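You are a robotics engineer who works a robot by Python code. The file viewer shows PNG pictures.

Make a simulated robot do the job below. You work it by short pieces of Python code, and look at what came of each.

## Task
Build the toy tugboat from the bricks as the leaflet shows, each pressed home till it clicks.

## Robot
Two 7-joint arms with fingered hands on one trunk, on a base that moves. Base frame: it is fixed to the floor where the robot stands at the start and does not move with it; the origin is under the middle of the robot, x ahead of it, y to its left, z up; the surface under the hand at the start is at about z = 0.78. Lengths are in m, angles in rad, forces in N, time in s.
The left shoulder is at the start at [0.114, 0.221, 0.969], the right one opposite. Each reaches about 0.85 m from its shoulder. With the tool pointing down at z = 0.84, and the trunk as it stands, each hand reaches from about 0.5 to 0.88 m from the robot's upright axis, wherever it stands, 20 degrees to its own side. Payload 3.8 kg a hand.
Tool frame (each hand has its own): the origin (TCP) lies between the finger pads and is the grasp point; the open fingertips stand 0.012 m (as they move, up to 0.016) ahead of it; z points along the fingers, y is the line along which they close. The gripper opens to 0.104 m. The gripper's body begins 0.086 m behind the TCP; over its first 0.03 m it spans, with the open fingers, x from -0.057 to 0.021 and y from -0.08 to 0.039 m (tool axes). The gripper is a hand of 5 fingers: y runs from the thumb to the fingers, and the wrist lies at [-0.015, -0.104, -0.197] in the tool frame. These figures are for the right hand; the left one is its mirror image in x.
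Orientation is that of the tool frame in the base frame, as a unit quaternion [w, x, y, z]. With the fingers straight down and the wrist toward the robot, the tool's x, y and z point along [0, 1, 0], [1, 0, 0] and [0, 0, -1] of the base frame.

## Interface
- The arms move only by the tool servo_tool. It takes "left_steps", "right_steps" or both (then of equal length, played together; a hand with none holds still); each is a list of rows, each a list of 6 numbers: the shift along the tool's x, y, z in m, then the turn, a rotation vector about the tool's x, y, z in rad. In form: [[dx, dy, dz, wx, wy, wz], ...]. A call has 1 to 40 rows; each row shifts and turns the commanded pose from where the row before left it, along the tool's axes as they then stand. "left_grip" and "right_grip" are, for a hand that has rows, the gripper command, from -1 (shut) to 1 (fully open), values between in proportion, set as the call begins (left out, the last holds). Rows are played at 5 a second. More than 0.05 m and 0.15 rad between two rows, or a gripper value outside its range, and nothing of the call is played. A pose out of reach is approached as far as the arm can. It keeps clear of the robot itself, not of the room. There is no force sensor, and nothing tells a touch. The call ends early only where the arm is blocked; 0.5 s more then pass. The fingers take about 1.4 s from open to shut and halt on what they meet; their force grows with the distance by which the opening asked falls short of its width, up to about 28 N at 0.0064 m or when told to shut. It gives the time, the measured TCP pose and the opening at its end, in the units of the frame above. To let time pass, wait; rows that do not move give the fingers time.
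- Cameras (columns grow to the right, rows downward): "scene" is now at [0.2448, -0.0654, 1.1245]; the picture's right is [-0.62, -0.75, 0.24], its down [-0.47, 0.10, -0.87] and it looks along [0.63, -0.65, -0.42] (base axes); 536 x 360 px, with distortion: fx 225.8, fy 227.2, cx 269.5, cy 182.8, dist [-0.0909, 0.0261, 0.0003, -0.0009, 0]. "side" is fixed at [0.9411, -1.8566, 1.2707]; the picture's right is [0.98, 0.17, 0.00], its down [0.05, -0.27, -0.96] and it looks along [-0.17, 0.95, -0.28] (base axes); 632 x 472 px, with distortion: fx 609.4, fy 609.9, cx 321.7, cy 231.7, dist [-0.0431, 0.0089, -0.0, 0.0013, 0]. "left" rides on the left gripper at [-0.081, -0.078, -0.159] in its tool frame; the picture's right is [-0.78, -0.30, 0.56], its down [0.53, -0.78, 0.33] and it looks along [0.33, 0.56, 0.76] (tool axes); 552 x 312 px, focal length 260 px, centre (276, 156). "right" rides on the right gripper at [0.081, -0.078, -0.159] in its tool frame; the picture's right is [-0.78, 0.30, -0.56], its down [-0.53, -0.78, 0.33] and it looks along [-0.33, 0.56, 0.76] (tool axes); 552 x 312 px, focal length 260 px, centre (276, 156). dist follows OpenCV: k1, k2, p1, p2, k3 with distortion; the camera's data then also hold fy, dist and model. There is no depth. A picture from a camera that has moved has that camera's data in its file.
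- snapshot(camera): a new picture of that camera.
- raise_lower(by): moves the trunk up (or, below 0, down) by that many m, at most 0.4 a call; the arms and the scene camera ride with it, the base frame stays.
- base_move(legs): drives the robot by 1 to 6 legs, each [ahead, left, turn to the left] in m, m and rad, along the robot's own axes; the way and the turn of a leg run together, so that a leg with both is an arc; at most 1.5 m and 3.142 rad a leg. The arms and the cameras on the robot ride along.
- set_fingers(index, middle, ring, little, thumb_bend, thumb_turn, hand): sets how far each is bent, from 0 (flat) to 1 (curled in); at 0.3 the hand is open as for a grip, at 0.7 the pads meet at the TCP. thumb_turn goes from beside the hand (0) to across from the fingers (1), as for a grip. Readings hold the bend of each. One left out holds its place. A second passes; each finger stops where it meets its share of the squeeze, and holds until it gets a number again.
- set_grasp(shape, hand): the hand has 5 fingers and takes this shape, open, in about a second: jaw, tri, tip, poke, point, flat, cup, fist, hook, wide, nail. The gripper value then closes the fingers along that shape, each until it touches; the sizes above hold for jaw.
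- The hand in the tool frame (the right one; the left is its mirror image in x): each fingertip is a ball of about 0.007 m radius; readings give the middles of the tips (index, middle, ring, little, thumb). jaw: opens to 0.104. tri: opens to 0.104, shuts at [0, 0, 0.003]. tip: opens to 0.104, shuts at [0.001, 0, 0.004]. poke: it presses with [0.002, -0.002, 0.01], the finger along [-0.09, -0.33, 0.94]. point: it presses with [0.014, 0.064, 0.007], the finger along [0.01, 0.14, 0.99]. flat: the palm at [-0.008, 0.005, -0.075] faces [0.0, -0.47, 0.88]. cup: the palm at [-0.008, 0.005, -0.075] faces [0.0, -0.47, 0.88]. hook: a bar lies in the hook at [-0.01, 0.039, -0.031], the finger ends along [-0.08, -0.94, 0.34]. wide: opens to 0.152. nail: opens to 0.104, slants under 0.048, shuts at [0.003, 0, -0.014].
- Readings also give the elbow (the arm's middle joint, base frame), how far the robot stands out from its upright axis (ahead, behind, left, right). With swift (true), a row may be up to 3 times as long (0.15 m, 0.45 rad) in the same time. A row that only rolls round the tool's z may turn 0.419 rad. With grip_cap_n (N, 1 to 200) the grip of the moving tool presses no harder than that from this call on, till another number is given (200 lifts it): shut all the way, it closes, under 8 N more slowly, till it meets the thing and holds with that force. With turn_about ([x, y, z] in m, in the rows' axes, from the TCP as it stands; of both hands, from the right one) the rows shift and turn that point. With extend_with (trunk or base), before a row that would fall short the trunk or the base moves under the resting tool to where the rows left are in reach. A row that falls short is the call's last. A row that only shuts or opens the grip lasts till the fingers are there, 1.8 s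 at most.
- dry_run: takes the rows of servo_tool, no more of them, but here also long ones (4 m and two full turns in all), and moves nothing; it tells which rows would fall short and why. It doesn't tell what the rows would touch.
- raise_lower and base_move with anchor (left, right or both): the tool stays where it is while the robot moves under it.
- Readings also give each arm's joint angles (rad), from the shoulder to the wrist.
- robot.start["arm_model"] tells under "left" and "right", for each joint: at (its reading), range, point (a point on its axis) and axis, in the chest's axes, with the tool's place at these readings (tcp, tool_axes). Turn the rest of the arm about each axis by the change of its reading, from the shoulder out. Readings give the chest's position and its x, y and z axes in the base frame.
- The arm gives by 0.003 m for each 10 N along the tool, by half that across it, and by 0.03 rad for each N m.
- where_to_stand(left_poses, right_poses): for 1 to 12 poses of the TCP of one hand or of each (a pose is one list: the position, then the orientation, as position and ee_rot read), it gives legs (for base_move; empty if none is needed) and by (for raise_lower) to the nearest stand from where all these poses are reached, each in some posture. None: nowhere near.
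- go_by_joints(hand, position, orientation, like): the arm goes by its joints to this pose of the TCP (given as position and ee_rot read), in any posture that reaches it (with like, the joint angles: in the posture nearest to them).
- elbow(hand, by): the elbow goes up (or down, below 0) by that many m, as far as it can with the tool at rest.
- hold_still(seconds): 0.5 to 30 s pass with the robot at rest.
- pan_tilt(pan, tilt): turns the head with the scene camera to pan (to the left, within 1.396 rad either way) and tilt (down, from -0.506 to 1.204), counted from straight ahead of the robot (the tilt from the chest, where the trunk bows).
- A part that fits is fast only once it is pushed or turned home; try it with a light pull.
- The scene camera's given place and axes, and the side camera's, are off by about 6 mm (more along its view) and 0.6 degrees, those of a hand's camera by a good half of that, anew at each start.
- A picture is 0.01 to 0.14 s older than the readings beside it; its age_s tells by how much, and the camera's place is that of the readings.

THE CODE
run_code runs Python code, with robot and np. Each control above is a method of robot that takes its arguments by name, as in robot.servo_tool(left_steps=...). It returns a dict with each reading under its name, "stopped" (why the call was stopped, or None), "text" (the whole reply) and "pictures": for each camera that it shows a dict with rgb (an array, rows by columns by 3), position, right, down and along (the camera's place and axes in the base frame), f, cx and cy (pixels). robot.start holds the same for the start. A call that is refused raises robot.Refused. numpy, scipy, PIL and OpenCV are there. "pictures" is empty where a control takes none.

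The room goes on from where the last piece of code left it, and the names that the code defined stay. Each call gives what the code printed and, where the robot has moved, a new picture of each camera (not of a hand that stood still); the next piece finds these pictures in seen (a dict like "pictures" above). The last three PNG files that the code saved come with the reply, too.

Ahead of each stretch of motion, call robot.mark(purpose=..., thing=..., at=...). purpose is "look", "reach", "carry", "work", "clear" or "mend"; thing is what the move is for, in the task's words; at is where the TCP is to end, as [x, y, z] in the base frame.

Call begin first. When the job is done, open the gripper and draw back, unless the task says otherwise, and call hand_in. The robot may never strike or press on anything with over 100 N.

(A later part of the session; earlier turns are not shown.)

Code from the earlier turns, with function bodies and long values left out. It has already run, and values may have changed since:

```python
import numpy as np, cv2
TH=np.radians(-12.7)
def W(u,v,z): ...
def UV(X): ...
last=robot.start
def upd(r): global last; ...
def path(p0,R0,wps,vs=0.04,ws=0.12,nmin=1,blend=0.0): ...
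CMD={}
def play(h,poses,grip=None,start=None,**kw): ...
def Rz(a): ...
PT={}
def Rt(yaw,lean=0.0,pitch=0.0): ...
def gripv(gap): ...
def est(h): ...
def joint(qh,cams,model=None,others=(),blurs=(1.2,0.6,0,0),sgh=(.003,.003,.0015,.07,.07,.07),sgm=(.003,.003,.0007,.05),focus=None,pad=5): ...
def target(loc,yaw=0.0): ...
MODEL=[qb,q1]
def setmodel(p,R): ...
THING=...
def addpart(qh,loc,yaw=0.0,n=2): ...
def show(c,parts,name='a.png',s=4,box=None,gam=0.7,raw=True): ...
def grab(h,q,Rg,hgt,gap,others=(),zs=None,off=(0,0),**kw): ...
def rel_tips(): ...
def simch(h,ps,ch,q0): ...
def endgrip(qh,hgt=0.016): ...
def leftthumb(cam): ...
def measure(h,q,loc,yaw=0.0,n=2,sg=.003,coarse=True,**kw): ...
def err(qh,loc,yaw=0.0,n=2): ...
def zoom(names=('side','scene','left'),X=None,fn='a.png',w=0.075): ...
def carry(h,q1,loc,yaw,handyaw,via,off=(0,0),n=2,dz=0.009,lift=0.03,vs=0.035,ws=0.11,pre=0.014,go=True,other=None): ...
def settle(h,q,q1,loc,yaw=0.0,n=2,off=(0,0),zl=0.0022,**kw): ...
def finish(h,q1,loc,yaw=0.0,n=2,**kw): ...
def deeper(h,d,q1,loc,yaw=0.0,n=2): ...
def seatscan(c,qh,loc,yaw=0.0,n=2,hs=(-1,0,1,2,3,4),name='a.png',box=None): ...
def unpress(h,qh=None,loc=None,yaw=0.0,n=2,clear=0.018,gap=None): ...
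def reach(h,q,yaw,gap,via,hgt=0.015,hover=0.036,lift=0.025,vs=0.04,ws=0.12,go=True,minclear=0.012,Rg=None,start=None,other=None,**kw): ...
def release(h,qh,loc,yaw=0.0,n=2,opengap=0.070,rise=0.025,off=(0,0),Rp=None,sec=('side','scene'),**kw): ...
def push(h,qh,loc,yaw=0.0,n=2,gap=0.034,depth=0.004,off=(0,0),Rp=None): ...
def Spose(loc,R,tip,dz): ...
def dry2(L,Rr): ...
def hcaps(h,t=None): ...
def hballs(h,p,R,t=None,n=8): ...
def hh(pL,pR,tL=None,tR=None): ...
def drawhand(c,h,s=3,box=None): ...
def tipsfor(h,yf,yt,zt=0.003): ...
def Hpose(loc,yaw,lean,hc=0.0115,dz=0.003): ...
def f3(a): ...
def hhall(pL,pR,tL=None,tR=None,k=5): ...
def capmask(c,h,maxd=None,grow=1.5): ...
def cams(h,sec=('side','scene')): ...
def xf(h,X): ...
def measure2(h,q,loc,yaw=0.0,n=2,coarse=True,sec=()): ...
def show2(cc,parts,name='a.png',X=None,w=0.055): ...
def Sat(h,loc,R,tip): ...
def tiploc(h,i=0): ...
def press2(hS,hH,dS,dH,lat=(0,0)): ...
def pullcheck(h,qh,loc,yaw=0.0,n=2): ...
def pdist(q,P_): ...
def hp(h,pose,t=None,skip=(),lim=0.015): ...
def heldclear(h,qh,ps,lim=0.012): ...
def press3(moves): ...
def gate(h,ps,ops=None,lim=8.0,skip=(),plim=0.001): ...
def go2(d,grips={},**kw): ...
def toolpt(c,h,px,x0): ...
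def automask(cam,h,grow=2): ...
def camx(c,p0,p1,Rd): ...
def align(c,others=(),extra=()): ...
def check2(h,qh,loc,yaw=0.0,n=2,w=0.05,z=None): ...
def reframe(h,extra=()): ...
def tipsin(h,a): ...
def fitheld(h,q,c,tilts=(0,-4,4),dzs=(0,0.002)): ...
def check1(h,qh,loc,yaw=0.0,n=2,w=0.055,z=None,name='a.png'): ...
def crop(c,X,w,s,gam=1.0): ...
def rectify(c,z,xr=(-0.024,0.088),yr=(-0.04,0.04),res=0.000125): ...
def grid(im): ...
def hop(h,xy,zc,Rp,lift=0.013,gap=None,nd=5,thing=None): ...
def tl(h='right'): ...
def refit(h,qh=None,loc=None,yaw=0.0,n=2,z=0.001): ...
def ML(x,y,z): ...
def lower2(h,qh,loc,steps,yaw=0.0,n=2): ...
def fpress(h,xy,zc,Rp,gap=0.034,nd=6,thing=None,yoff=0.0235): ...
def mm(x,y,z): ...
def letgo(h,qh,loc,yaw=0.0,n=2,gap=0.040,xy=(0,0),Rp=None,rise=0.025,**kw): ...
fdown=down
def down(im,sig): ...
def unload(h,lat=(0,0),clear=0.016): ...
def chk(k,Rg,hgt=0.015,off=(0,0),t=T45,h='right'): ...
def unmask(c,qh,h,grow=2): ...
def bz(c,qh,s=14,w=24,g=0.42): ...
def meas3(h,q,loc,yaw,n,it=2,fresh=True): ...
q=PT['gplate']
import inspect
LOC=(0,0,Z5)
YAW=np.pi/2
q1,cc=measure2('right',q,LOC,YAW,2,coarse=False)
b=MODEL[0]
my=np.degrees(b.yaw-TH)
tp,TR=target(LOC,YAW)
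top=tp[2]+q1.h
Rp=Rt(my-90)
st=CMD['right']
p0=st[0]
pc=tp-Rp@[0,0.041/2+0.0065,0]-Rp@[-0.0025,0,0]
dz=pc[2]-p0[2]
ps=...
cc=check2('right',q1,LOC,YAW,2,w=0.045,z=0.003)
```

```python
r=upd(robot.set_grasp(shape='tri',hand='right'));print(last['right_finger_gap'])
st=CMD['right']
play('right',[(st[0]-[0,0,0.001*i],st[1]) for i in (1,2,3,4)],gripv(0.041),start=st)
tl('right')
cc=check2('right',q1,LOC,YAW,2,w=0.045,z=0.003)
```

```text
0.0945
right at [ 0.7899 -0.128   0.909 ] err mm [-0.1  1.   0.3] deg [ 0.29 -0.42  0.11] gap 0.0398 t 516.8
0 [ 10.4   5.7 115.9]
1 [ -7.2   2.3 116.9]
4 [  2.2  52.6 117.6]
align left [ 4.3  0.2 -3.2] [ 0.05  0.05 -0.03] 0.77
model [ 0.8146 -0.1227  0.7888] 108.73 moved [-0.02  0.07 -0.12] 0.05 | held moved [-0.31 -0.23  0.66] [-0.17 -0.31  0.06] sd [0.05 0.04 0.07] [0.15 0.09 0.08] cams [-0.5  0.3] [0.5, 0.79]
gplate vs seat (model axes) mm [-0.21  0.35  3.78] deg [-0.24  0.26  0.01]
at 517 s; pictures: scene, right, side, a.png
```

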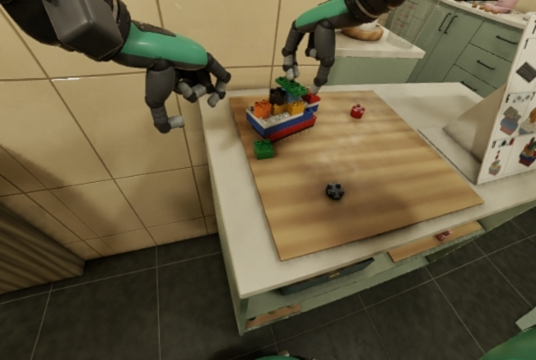

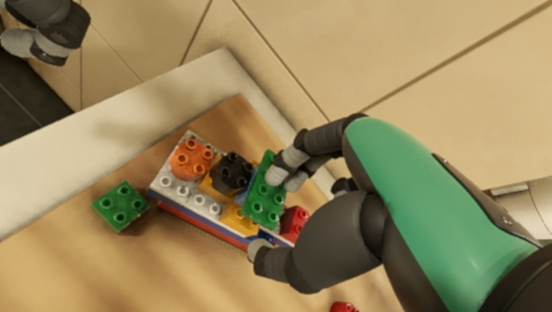

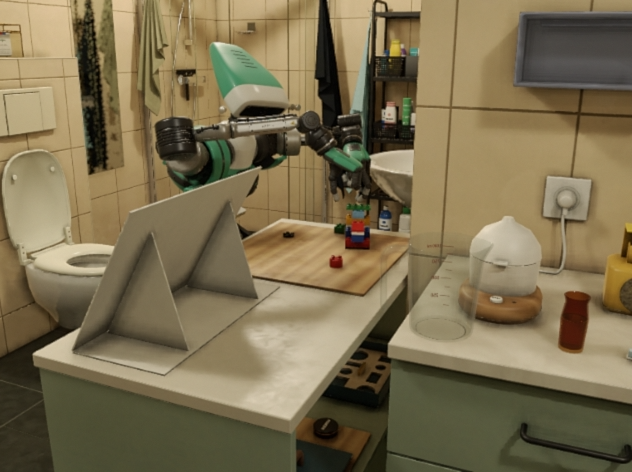

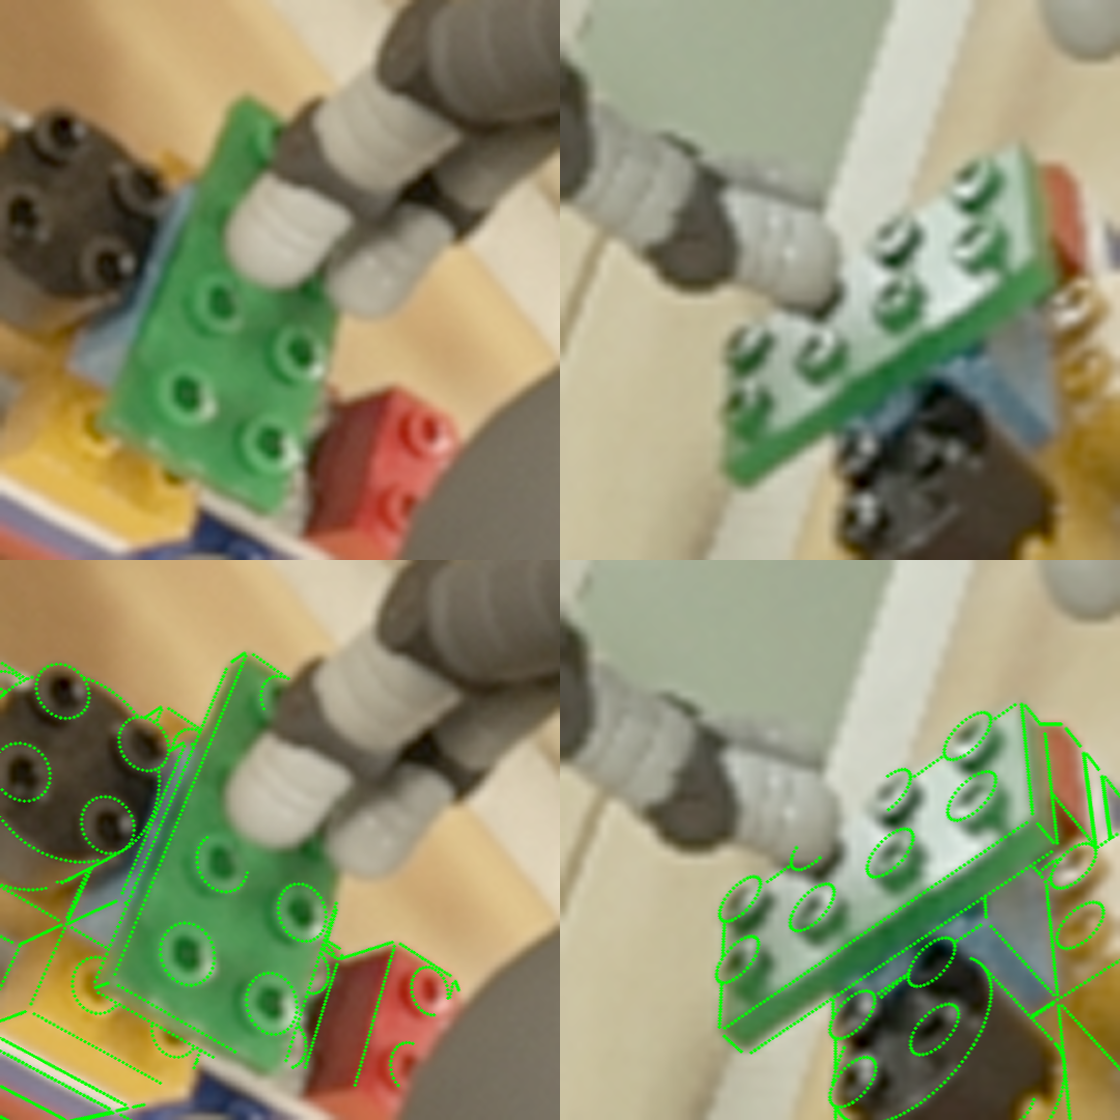

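```python
fdown('right',q1,LOC,14,xy=(0,0),ballh=8.5)
cc=check2('right',q1,LOC,YAW,2,w=0.045,z=0.001)
```

```text
[[-0.8, -1.9, -4.1], [-1.1, -2.7, -9.1], [-1.1, -3.1, -13.4], [-1.1, -3.6, -17.6], [-1.1, -4.1, -21.9], [-1.1, -4.6, -26.1]]
right [ 0.794  -0.1293  0.8947] lag [-0.5  0.8 12.2] deg [ 0.58 -2.02 -0.07] [[7.4, 25.1, 3.6], [-8.9, 26.6, 3.5], [-0.2, -29.6, 3.4]]
t 518.8
0 [  7.8  -3.6 103.2]
1 [ -8.5  -5.1 103.4]
4 [  0.2  51.1 101.4]
align left [ 5.3  1.4 -4.9] [-0.01  0.36  0.54] 0.63
model [ 0.8178 -0.1225  0.7892] 108.43 moved [ 2.77  0.25 -1.4 ] 0.4 | held moved [ 2.05  0.25 -1.07] [-0.28 -0.01  0.08] sd [0.08 0.06 0.09] [0.19 0.12 0.09] cams [-4.4 -4.2] [0.53, 0.67]
gplate vs seat (model axes) mm [0.22 0.69 1.33] deg [ 0.08  0.27 -0.32]
at 519 s; pictures: scene, right, side, a.png
```

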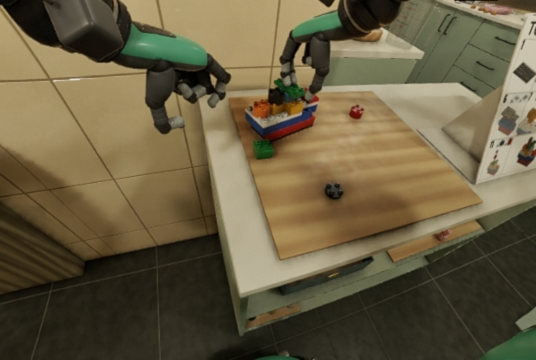

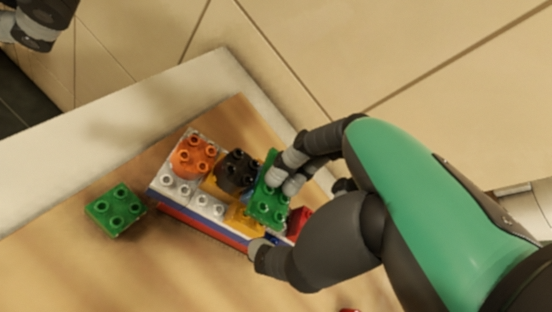

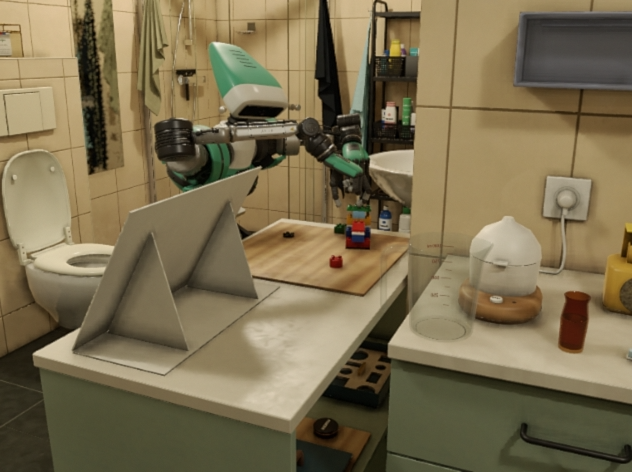

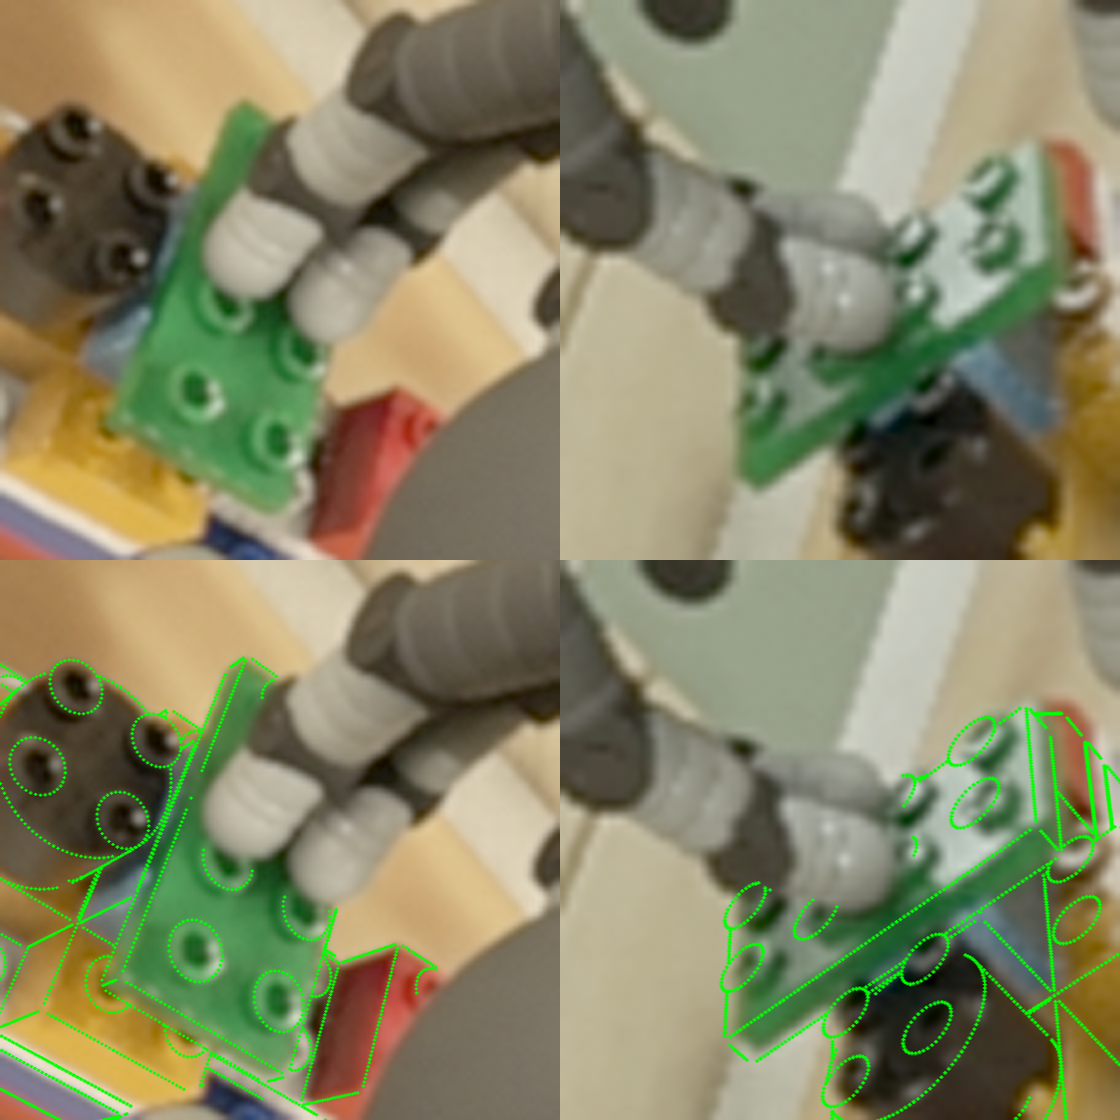

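```python
for i in range(2):
    cc=check2('right',q1,LOC,YAW,2,w=0.045,z=0.000)
seatscan(cc[0],q1,LOC,YAW,2,name='b.png')
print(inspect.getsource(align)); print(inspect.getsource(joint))
```

```text
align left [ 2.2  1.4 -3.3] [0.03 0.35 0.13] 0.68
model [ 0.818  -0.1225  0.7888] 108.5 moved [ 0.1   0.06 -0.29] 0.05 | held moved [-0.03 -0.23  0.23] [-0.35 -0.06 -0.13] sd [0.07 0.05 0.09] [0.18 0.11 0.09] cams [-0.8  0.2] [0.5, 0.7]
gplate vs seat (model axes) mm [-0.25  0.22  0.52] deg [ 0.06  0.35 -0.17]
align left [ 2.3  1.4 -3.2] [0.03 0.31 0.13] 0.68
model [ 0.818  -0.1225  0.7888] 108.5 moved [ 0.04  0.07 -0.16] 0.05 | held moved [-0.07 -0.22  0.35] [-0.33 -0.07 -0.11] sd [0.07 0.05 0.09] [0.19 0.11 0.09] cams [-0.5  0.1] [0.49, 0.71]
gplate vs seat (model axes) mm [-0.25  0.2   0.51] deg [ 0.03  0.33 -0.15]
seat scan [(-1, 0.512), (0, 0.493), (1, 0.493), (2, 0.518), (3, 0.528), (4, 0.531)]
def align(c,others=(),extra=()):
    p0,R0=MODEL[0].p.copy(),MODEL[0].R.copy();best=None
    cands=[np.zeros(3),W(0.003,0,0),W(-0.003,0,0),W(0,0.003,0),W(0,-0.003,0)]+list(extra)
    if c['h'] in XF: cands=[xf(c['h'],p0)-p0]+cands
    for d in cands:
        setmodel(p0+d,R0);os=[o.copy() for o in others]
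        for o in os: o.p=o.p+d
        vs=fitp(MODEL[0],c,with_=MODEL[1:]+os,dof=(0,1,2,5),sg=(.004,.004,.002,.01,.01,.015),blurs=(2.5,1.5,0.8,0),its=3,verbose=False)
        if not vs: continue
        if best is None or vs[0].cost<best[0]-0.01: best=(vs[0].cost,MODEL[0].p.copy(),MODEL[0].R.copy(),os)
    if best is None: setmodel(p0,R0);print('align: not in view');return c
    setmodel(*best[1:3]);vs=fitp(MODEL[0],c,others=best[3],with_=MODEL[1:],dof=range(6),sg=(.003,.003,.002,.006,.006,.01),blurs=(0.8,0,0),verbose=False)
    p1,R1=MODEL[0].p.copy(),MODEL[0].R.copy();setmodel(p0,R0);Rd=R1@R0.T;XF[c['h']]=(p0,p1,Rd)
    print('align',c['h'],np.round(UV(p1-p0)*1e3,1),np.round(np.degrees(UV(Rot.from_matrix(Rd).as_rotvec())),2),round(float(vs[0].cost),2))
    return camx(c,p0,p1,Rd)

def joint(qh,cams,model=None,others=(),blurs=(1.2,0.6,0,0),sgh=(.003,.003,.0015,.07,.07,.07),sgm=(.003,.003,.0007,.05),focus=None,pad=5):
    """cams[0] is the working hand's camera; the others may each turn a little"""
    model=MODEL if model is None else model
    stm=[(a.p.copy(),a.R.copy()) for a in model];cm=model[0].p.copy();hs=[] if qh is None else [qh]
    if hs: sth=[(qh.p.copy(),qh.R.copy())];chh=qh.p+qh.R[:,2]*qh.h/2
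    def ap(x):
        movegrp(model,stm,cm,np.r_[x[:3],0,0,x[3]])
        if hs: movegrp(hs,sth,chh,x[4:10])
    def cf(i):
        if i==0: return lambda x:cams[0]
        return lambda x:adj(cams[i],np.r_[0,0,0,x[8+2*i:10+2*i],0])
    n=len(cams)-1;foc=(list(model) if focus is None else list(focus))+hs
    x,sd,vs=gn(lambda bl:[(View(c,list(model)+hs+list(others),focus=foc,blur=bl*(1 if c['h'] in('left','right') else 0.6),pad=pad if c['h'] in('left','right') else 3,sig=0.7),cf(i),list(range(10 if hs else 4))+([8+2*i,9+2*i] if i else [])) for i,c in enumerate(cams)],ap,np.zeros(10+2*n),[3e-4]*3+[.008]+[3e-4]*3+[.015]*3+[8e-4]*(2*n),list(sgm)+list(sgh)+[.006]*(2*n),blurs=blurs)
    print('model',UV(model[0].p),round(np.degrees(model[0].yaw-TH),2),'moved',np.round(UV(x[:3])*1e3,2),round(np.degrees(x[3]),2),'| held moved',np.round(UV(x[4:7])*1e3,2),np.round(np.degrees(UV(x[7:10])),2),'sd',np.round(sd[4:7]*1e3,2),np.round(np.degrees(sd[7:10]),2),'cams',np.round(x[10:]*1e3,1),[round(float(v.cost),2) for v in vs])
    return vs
at 519 s; pictures: a.png, b.png
```

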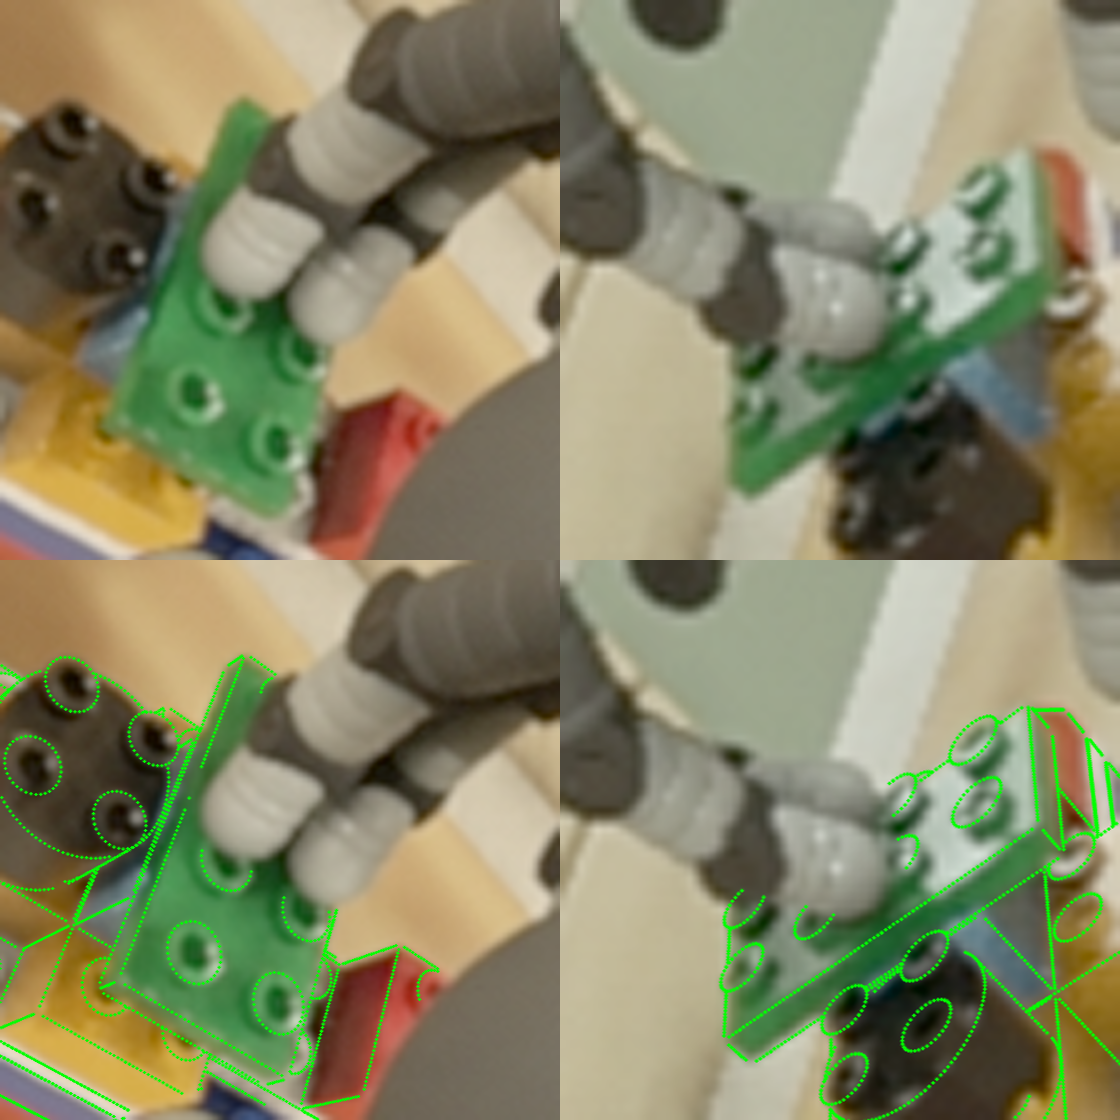

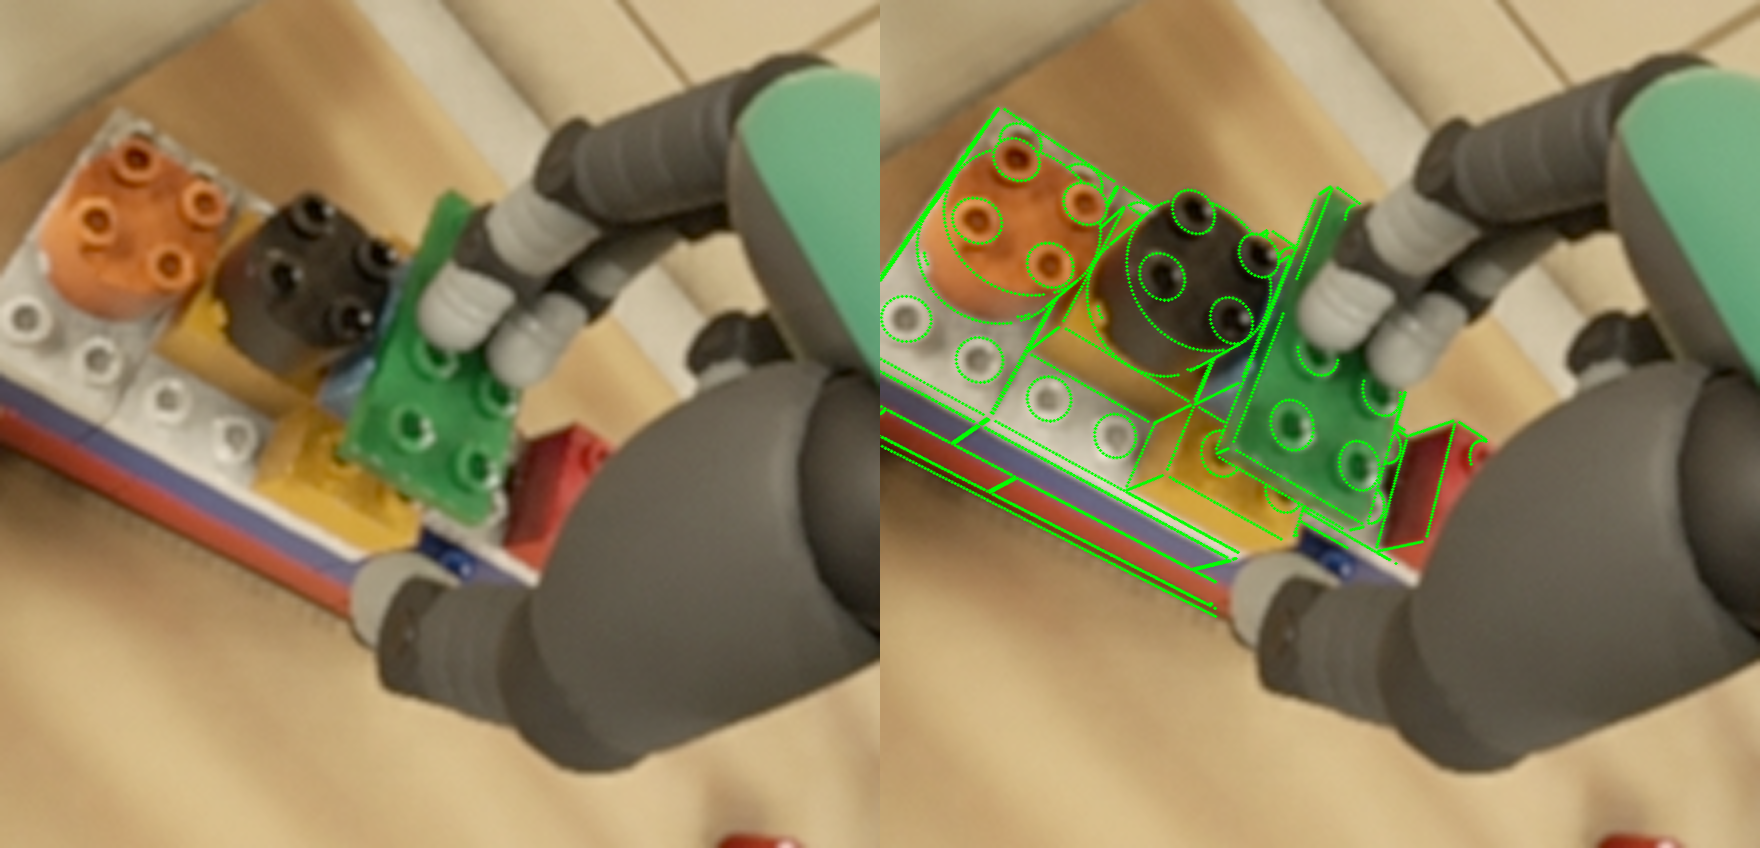

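```python
unload('right',(0,2.0),clear=0.02)
c=refit('right',q1,LOC,YAW,2,z=0)
cc=check2('right',q1,LOC,YAW,2,w=0.045,z=0.000)
cc=check2('right',q1,LOC,YAW,2,w=0.045,z=0.002)
seatscan(cc[0],q1,LOC,YAW,2,name='b.png')
```

```text
right at [ 0.7922 -0.1306  0.9164] err mm [-0.6 -1.5  1.7] deg [ 0.08 -0.57  0.11] gap 0.0422 t 521.1
base uv [ 0.8247 -0.119   0.7885] yaw 105.70 | moved mm [6.76 3.55 0.  ] deg [ 0.    0.   -2.79] | sd [0.02 0.02 0.02] cost [0.57]
align left [ 2.6  1.6 -4. ] [ 0.16 -0.07  0.25] 0.76
model [ 0.8245 -0.1189  0.7891] 105.79 moved [-0.04  0.08  0.05] 0.04 | held moved [-0.15 -0.22  0.01] [0.58 0.04 0.14] sd [0.05 0.04 0.06] [0.14 0.08 0.08] cams [-0.1  0. ] [0.52, 0.79]
gplate vs seat (model axes) mm [-0.23  0.18 -0.03] deg [-0.12 -0.57  0.1 ]
align left [ 2.9  1.  -4.1] [ 0.1  -0.04  0.2 ] 0.82
model [ 0.8245 -0.1189  0.7889] 105.78 moved [-0.12  0.01  0.29] 0.01 | held moved [-0.25 -0.31 -1.64] [ 0.67 -0.01  0.16] sd [0.05 0.04 0.07] [0.14 0.08 0.08] cams [ 0.5 -0.1] [0.54, 0.82]
gplate vs seat (model axes) mm [-0.24  0.2   0.07] deg [-0.19 -0.64  0.15]
seat scan [(-1, 0.545), (0, 0.524), (1, 0.535), (2, 0.559), (3, 0.57), (4, 0.571)]
at 521 s; pictures: scene, right, side, a.png, b.png
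```

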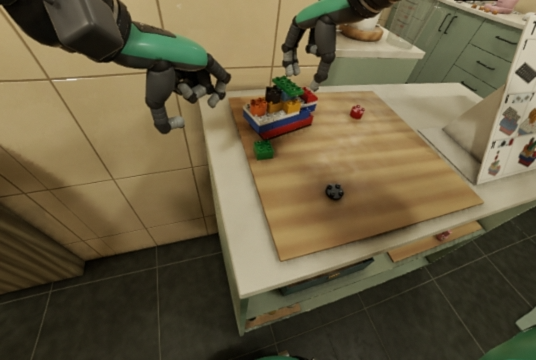

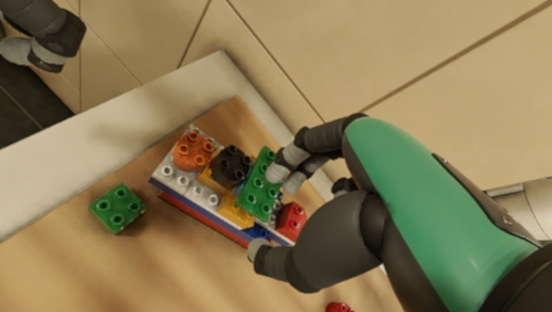

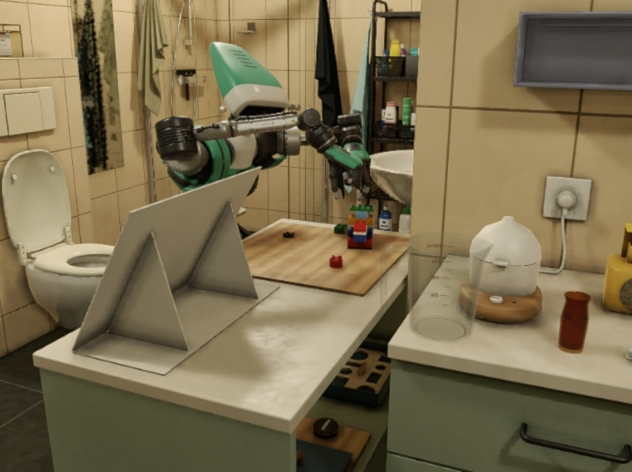

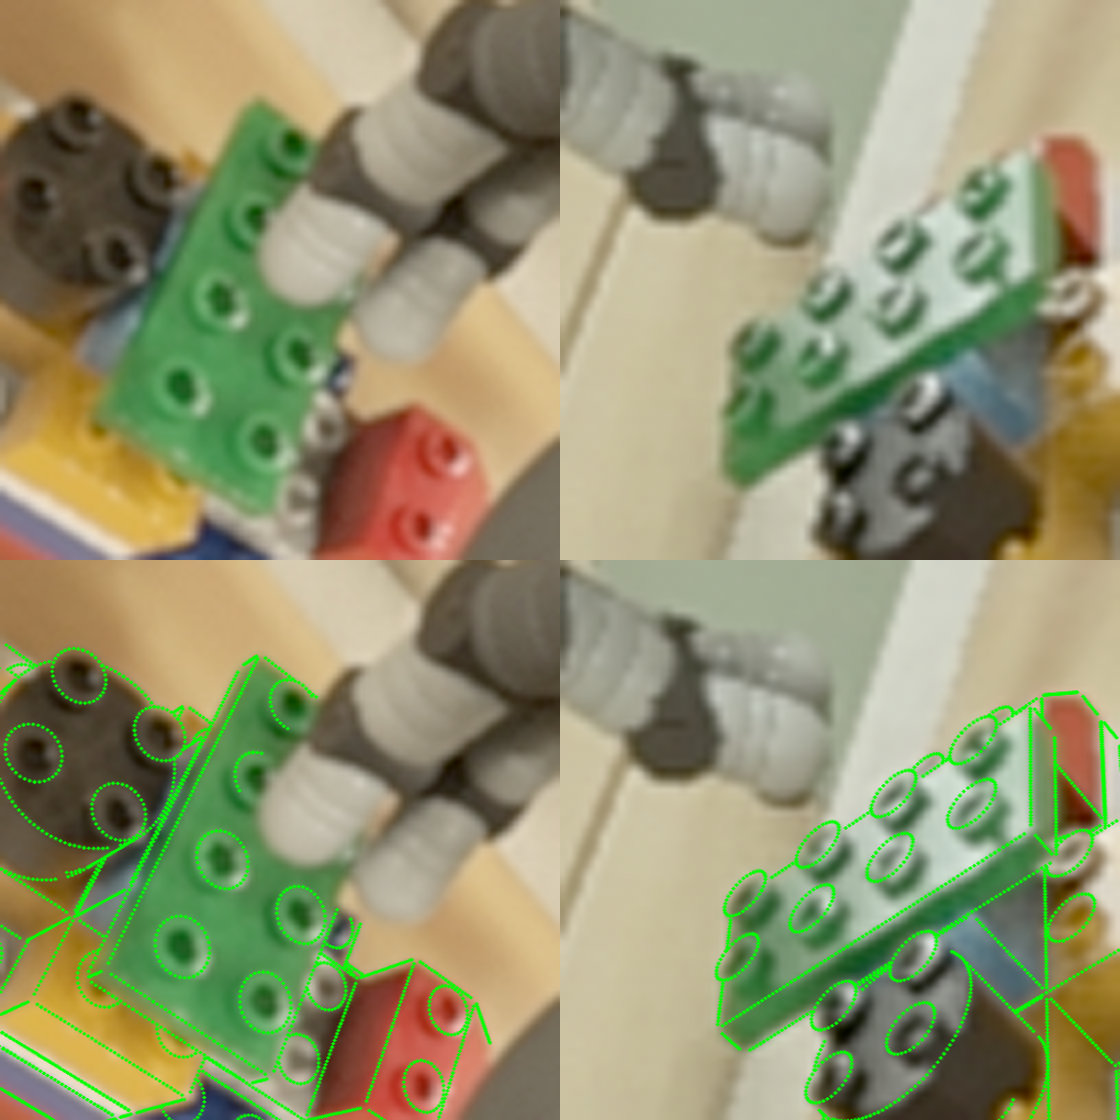

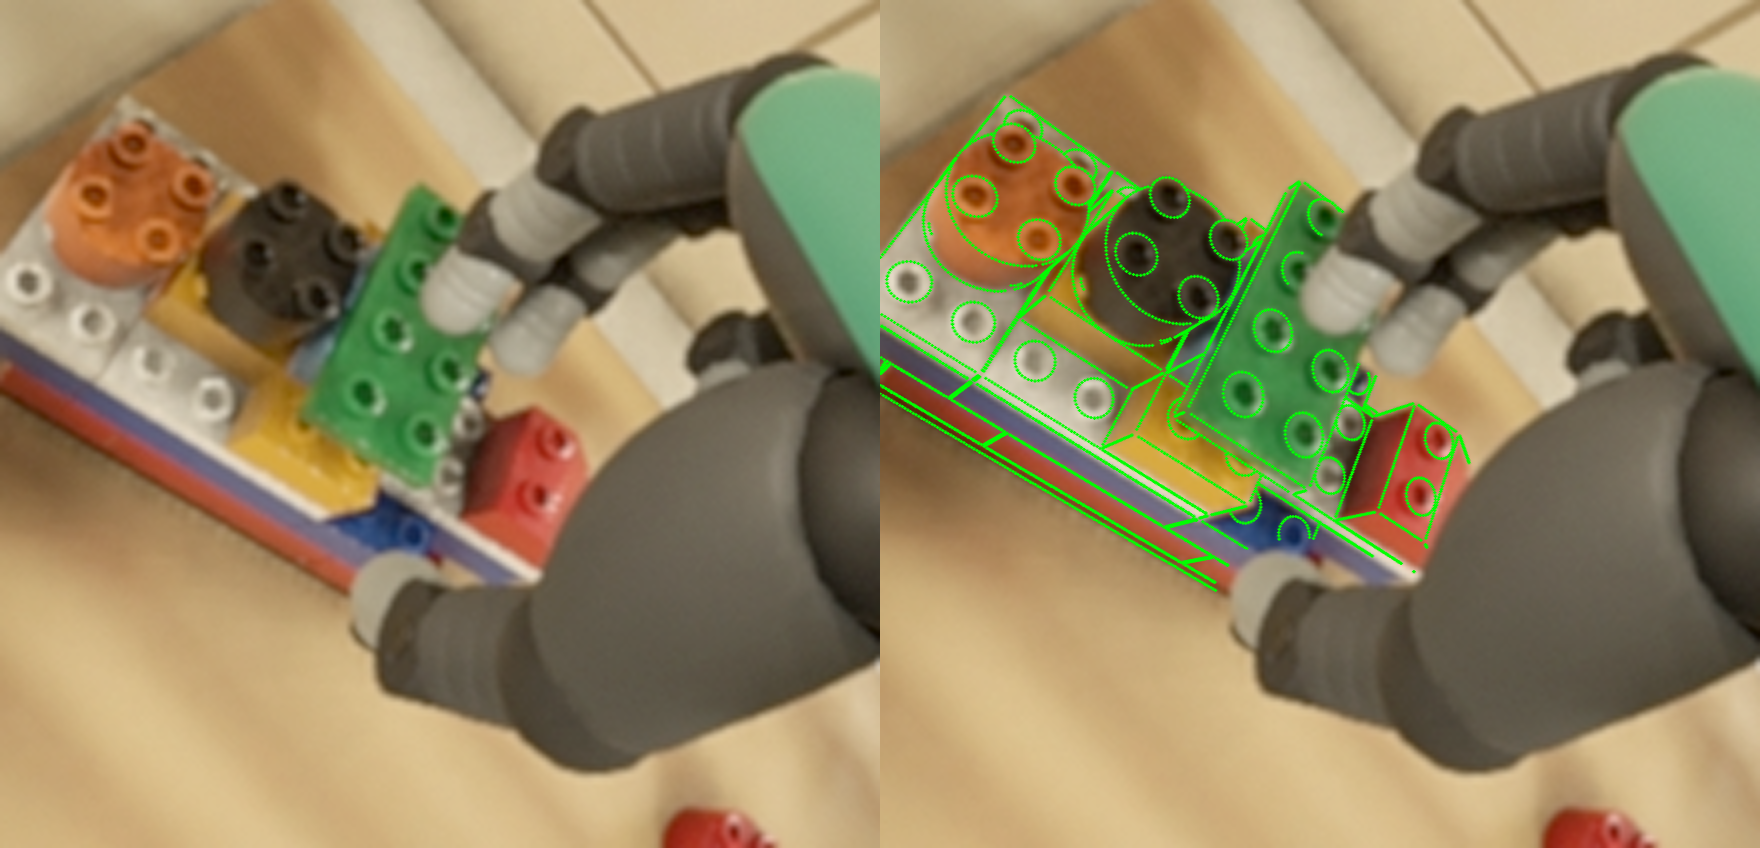

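```python
addpart(q1,LOC,YAW,2); setmodel(np.r_[MODEL[0].p[:2],0.7885],Rz(MODEL[0].yaw)); my=np.degrees(MODEL[0].yaw-TH)
q=PT['rround'];print(UV(q.p),np.degrees(q.yaw-TH),my,[m.name for m in MODEL])
cs=robot.snapshot(camera='scene')
print(cs.keys())
```

```text
[ 0.8346 -0.3243  0.787 ] 17.55827222604706 105.78436951338796 ['base', 'redC', 'redA', 'redD', 'redB', 'blueC', 'blueA', 'blueD', 'blue2', 'blueB', 'whiteA', 'white4', 'whiteB', 'yel2', 'yel4', 'orange', 'slope', 'bround', 'lblue', 'gplate']
dict_keys(['stopped', 'text', 'taken', 'pictures'])
at 521 s; pictures: none, as the robot has not moved
```

```python
Rg=Rt(17.6);chk('rround',Rg)
via=[(W(0.815,-0.245,0.905),Rt(17))]
st=est('right');pg=q.p+[0,0,0.015]
ps=path(*st,via+[(pg+[0,0,0.048],Rg),(pg+[0,0,0.036],Rg)],vs=0.04)
gate('right',ps,skip=('rround',),plim=0.008)
c=reach('right',q,0,0.046,via,Rg=Rg,lift=0)
```

```text
rround {}
hands min 141.4 hits []
rows 8 ikerr 0.0002 clear [0.071 0.079] elbow [ 0.412 -0.398  1.015] minz 1.015 [-0.7   1.88  1.02  1.49  1.83 -0.87 -0.18]
right [ 0.8394 -0.3222  0.8395] t 523.8 elbow [ 0.4143 -0.3936  1.0268] tri [0.52, 0.52, 0.95, 0.96, 0.53, 1.0]
rround uv [ 0.8346 -0.3268  0.787 ] yaw 18.16 | moved mm [-0.02 -2.5   0.  ] deg [0.  0.  0.6] | sd [0.03 0.03 0.15] cost [0.38]
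at 524 s; pictures: scene, right, side, a.png
```

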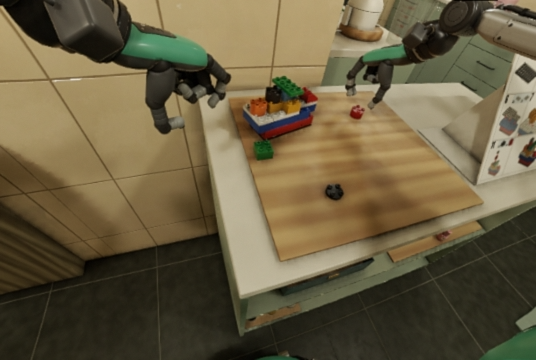

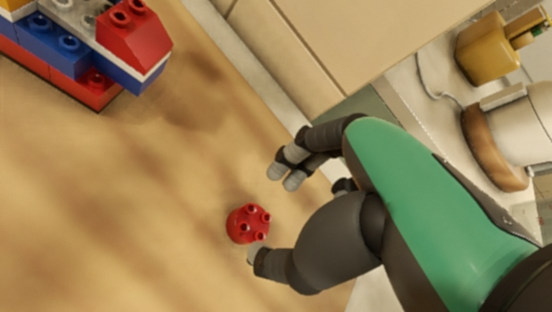

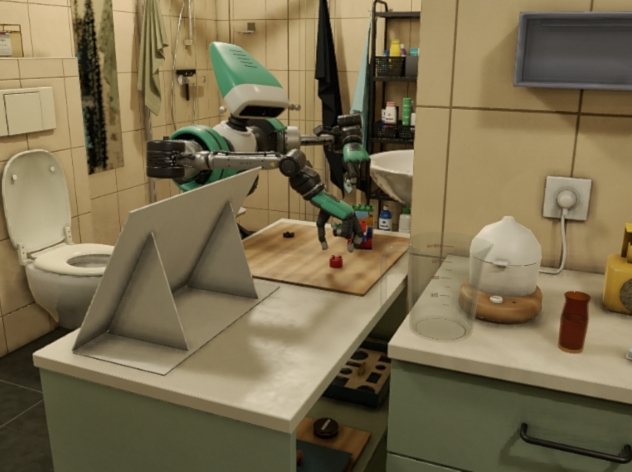

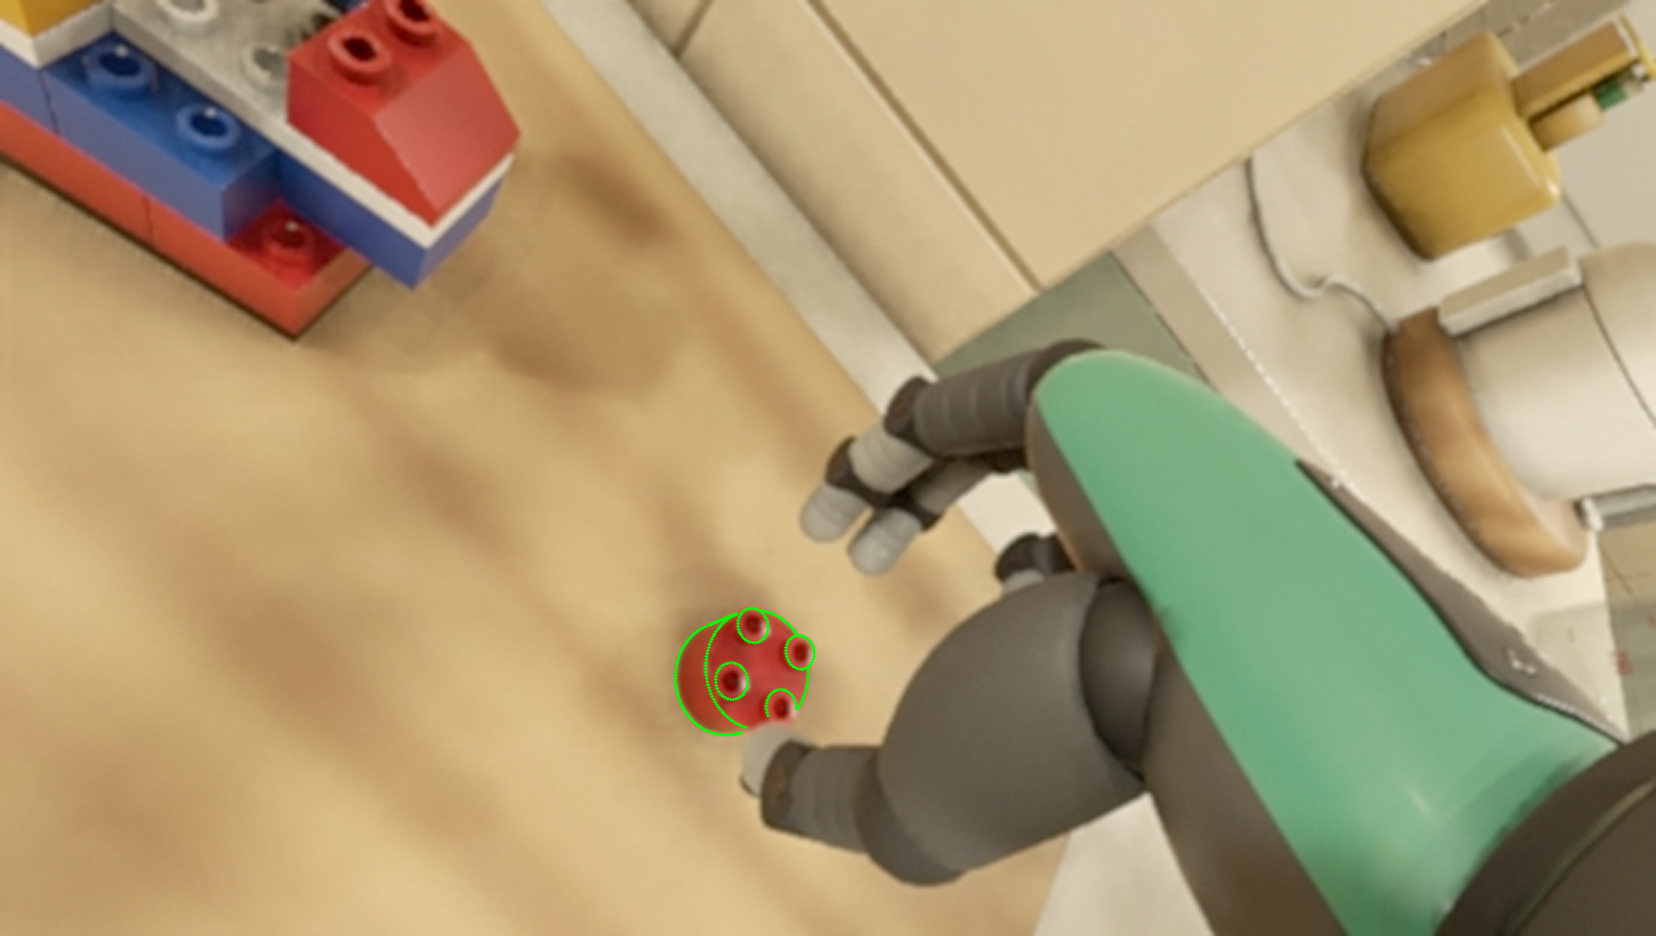

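```python
Rg=Rt(18.0)
q1,c=grab('right',q,Rg,0.0158,0.0215,off=(0.0005,0))
show(c,[q1],s=6,box=(220,110,370,260))
```

```text
right at [ 0.8356 -0.3273  0.8036] err mm [ 1.2 -1.   0.8] deg [-0.06 -0.1   0.13] gap 0.0449 t 525.2
rround uv [ 0.8334 -0.3268  0.787 ] yaw 17.41 | moved mm [-1.18 -0.    0.  ] deg [ 0.    0.   -0.75] | sd [0.03 0.03 0.17] cost [0.36]
in tool [ 1.2  0.4 15.3] elbow [ 0.4127 -0.3984  1.0152]
right at [ 0.8348 -0.3246  0.8036] gap 0.0263 t 526.2
[[9.3, 20.7, 5.0], [-9.7, 20.0, 2.7], [1.0, -18.2, 2.5]]
rround uv [ 0.8355 -0.3262  0.787 ] yaw 18.03 | moved mm [2.05 0.56 0.  ] deg [ 1.49 -1.22  0.63] | sd [0.24 0.17 0.51 0.63 0.53] cost [0.44]
held [ 0.2  1.4 14.8]
at 526 s; pictures: scene, right, side, a.png
```

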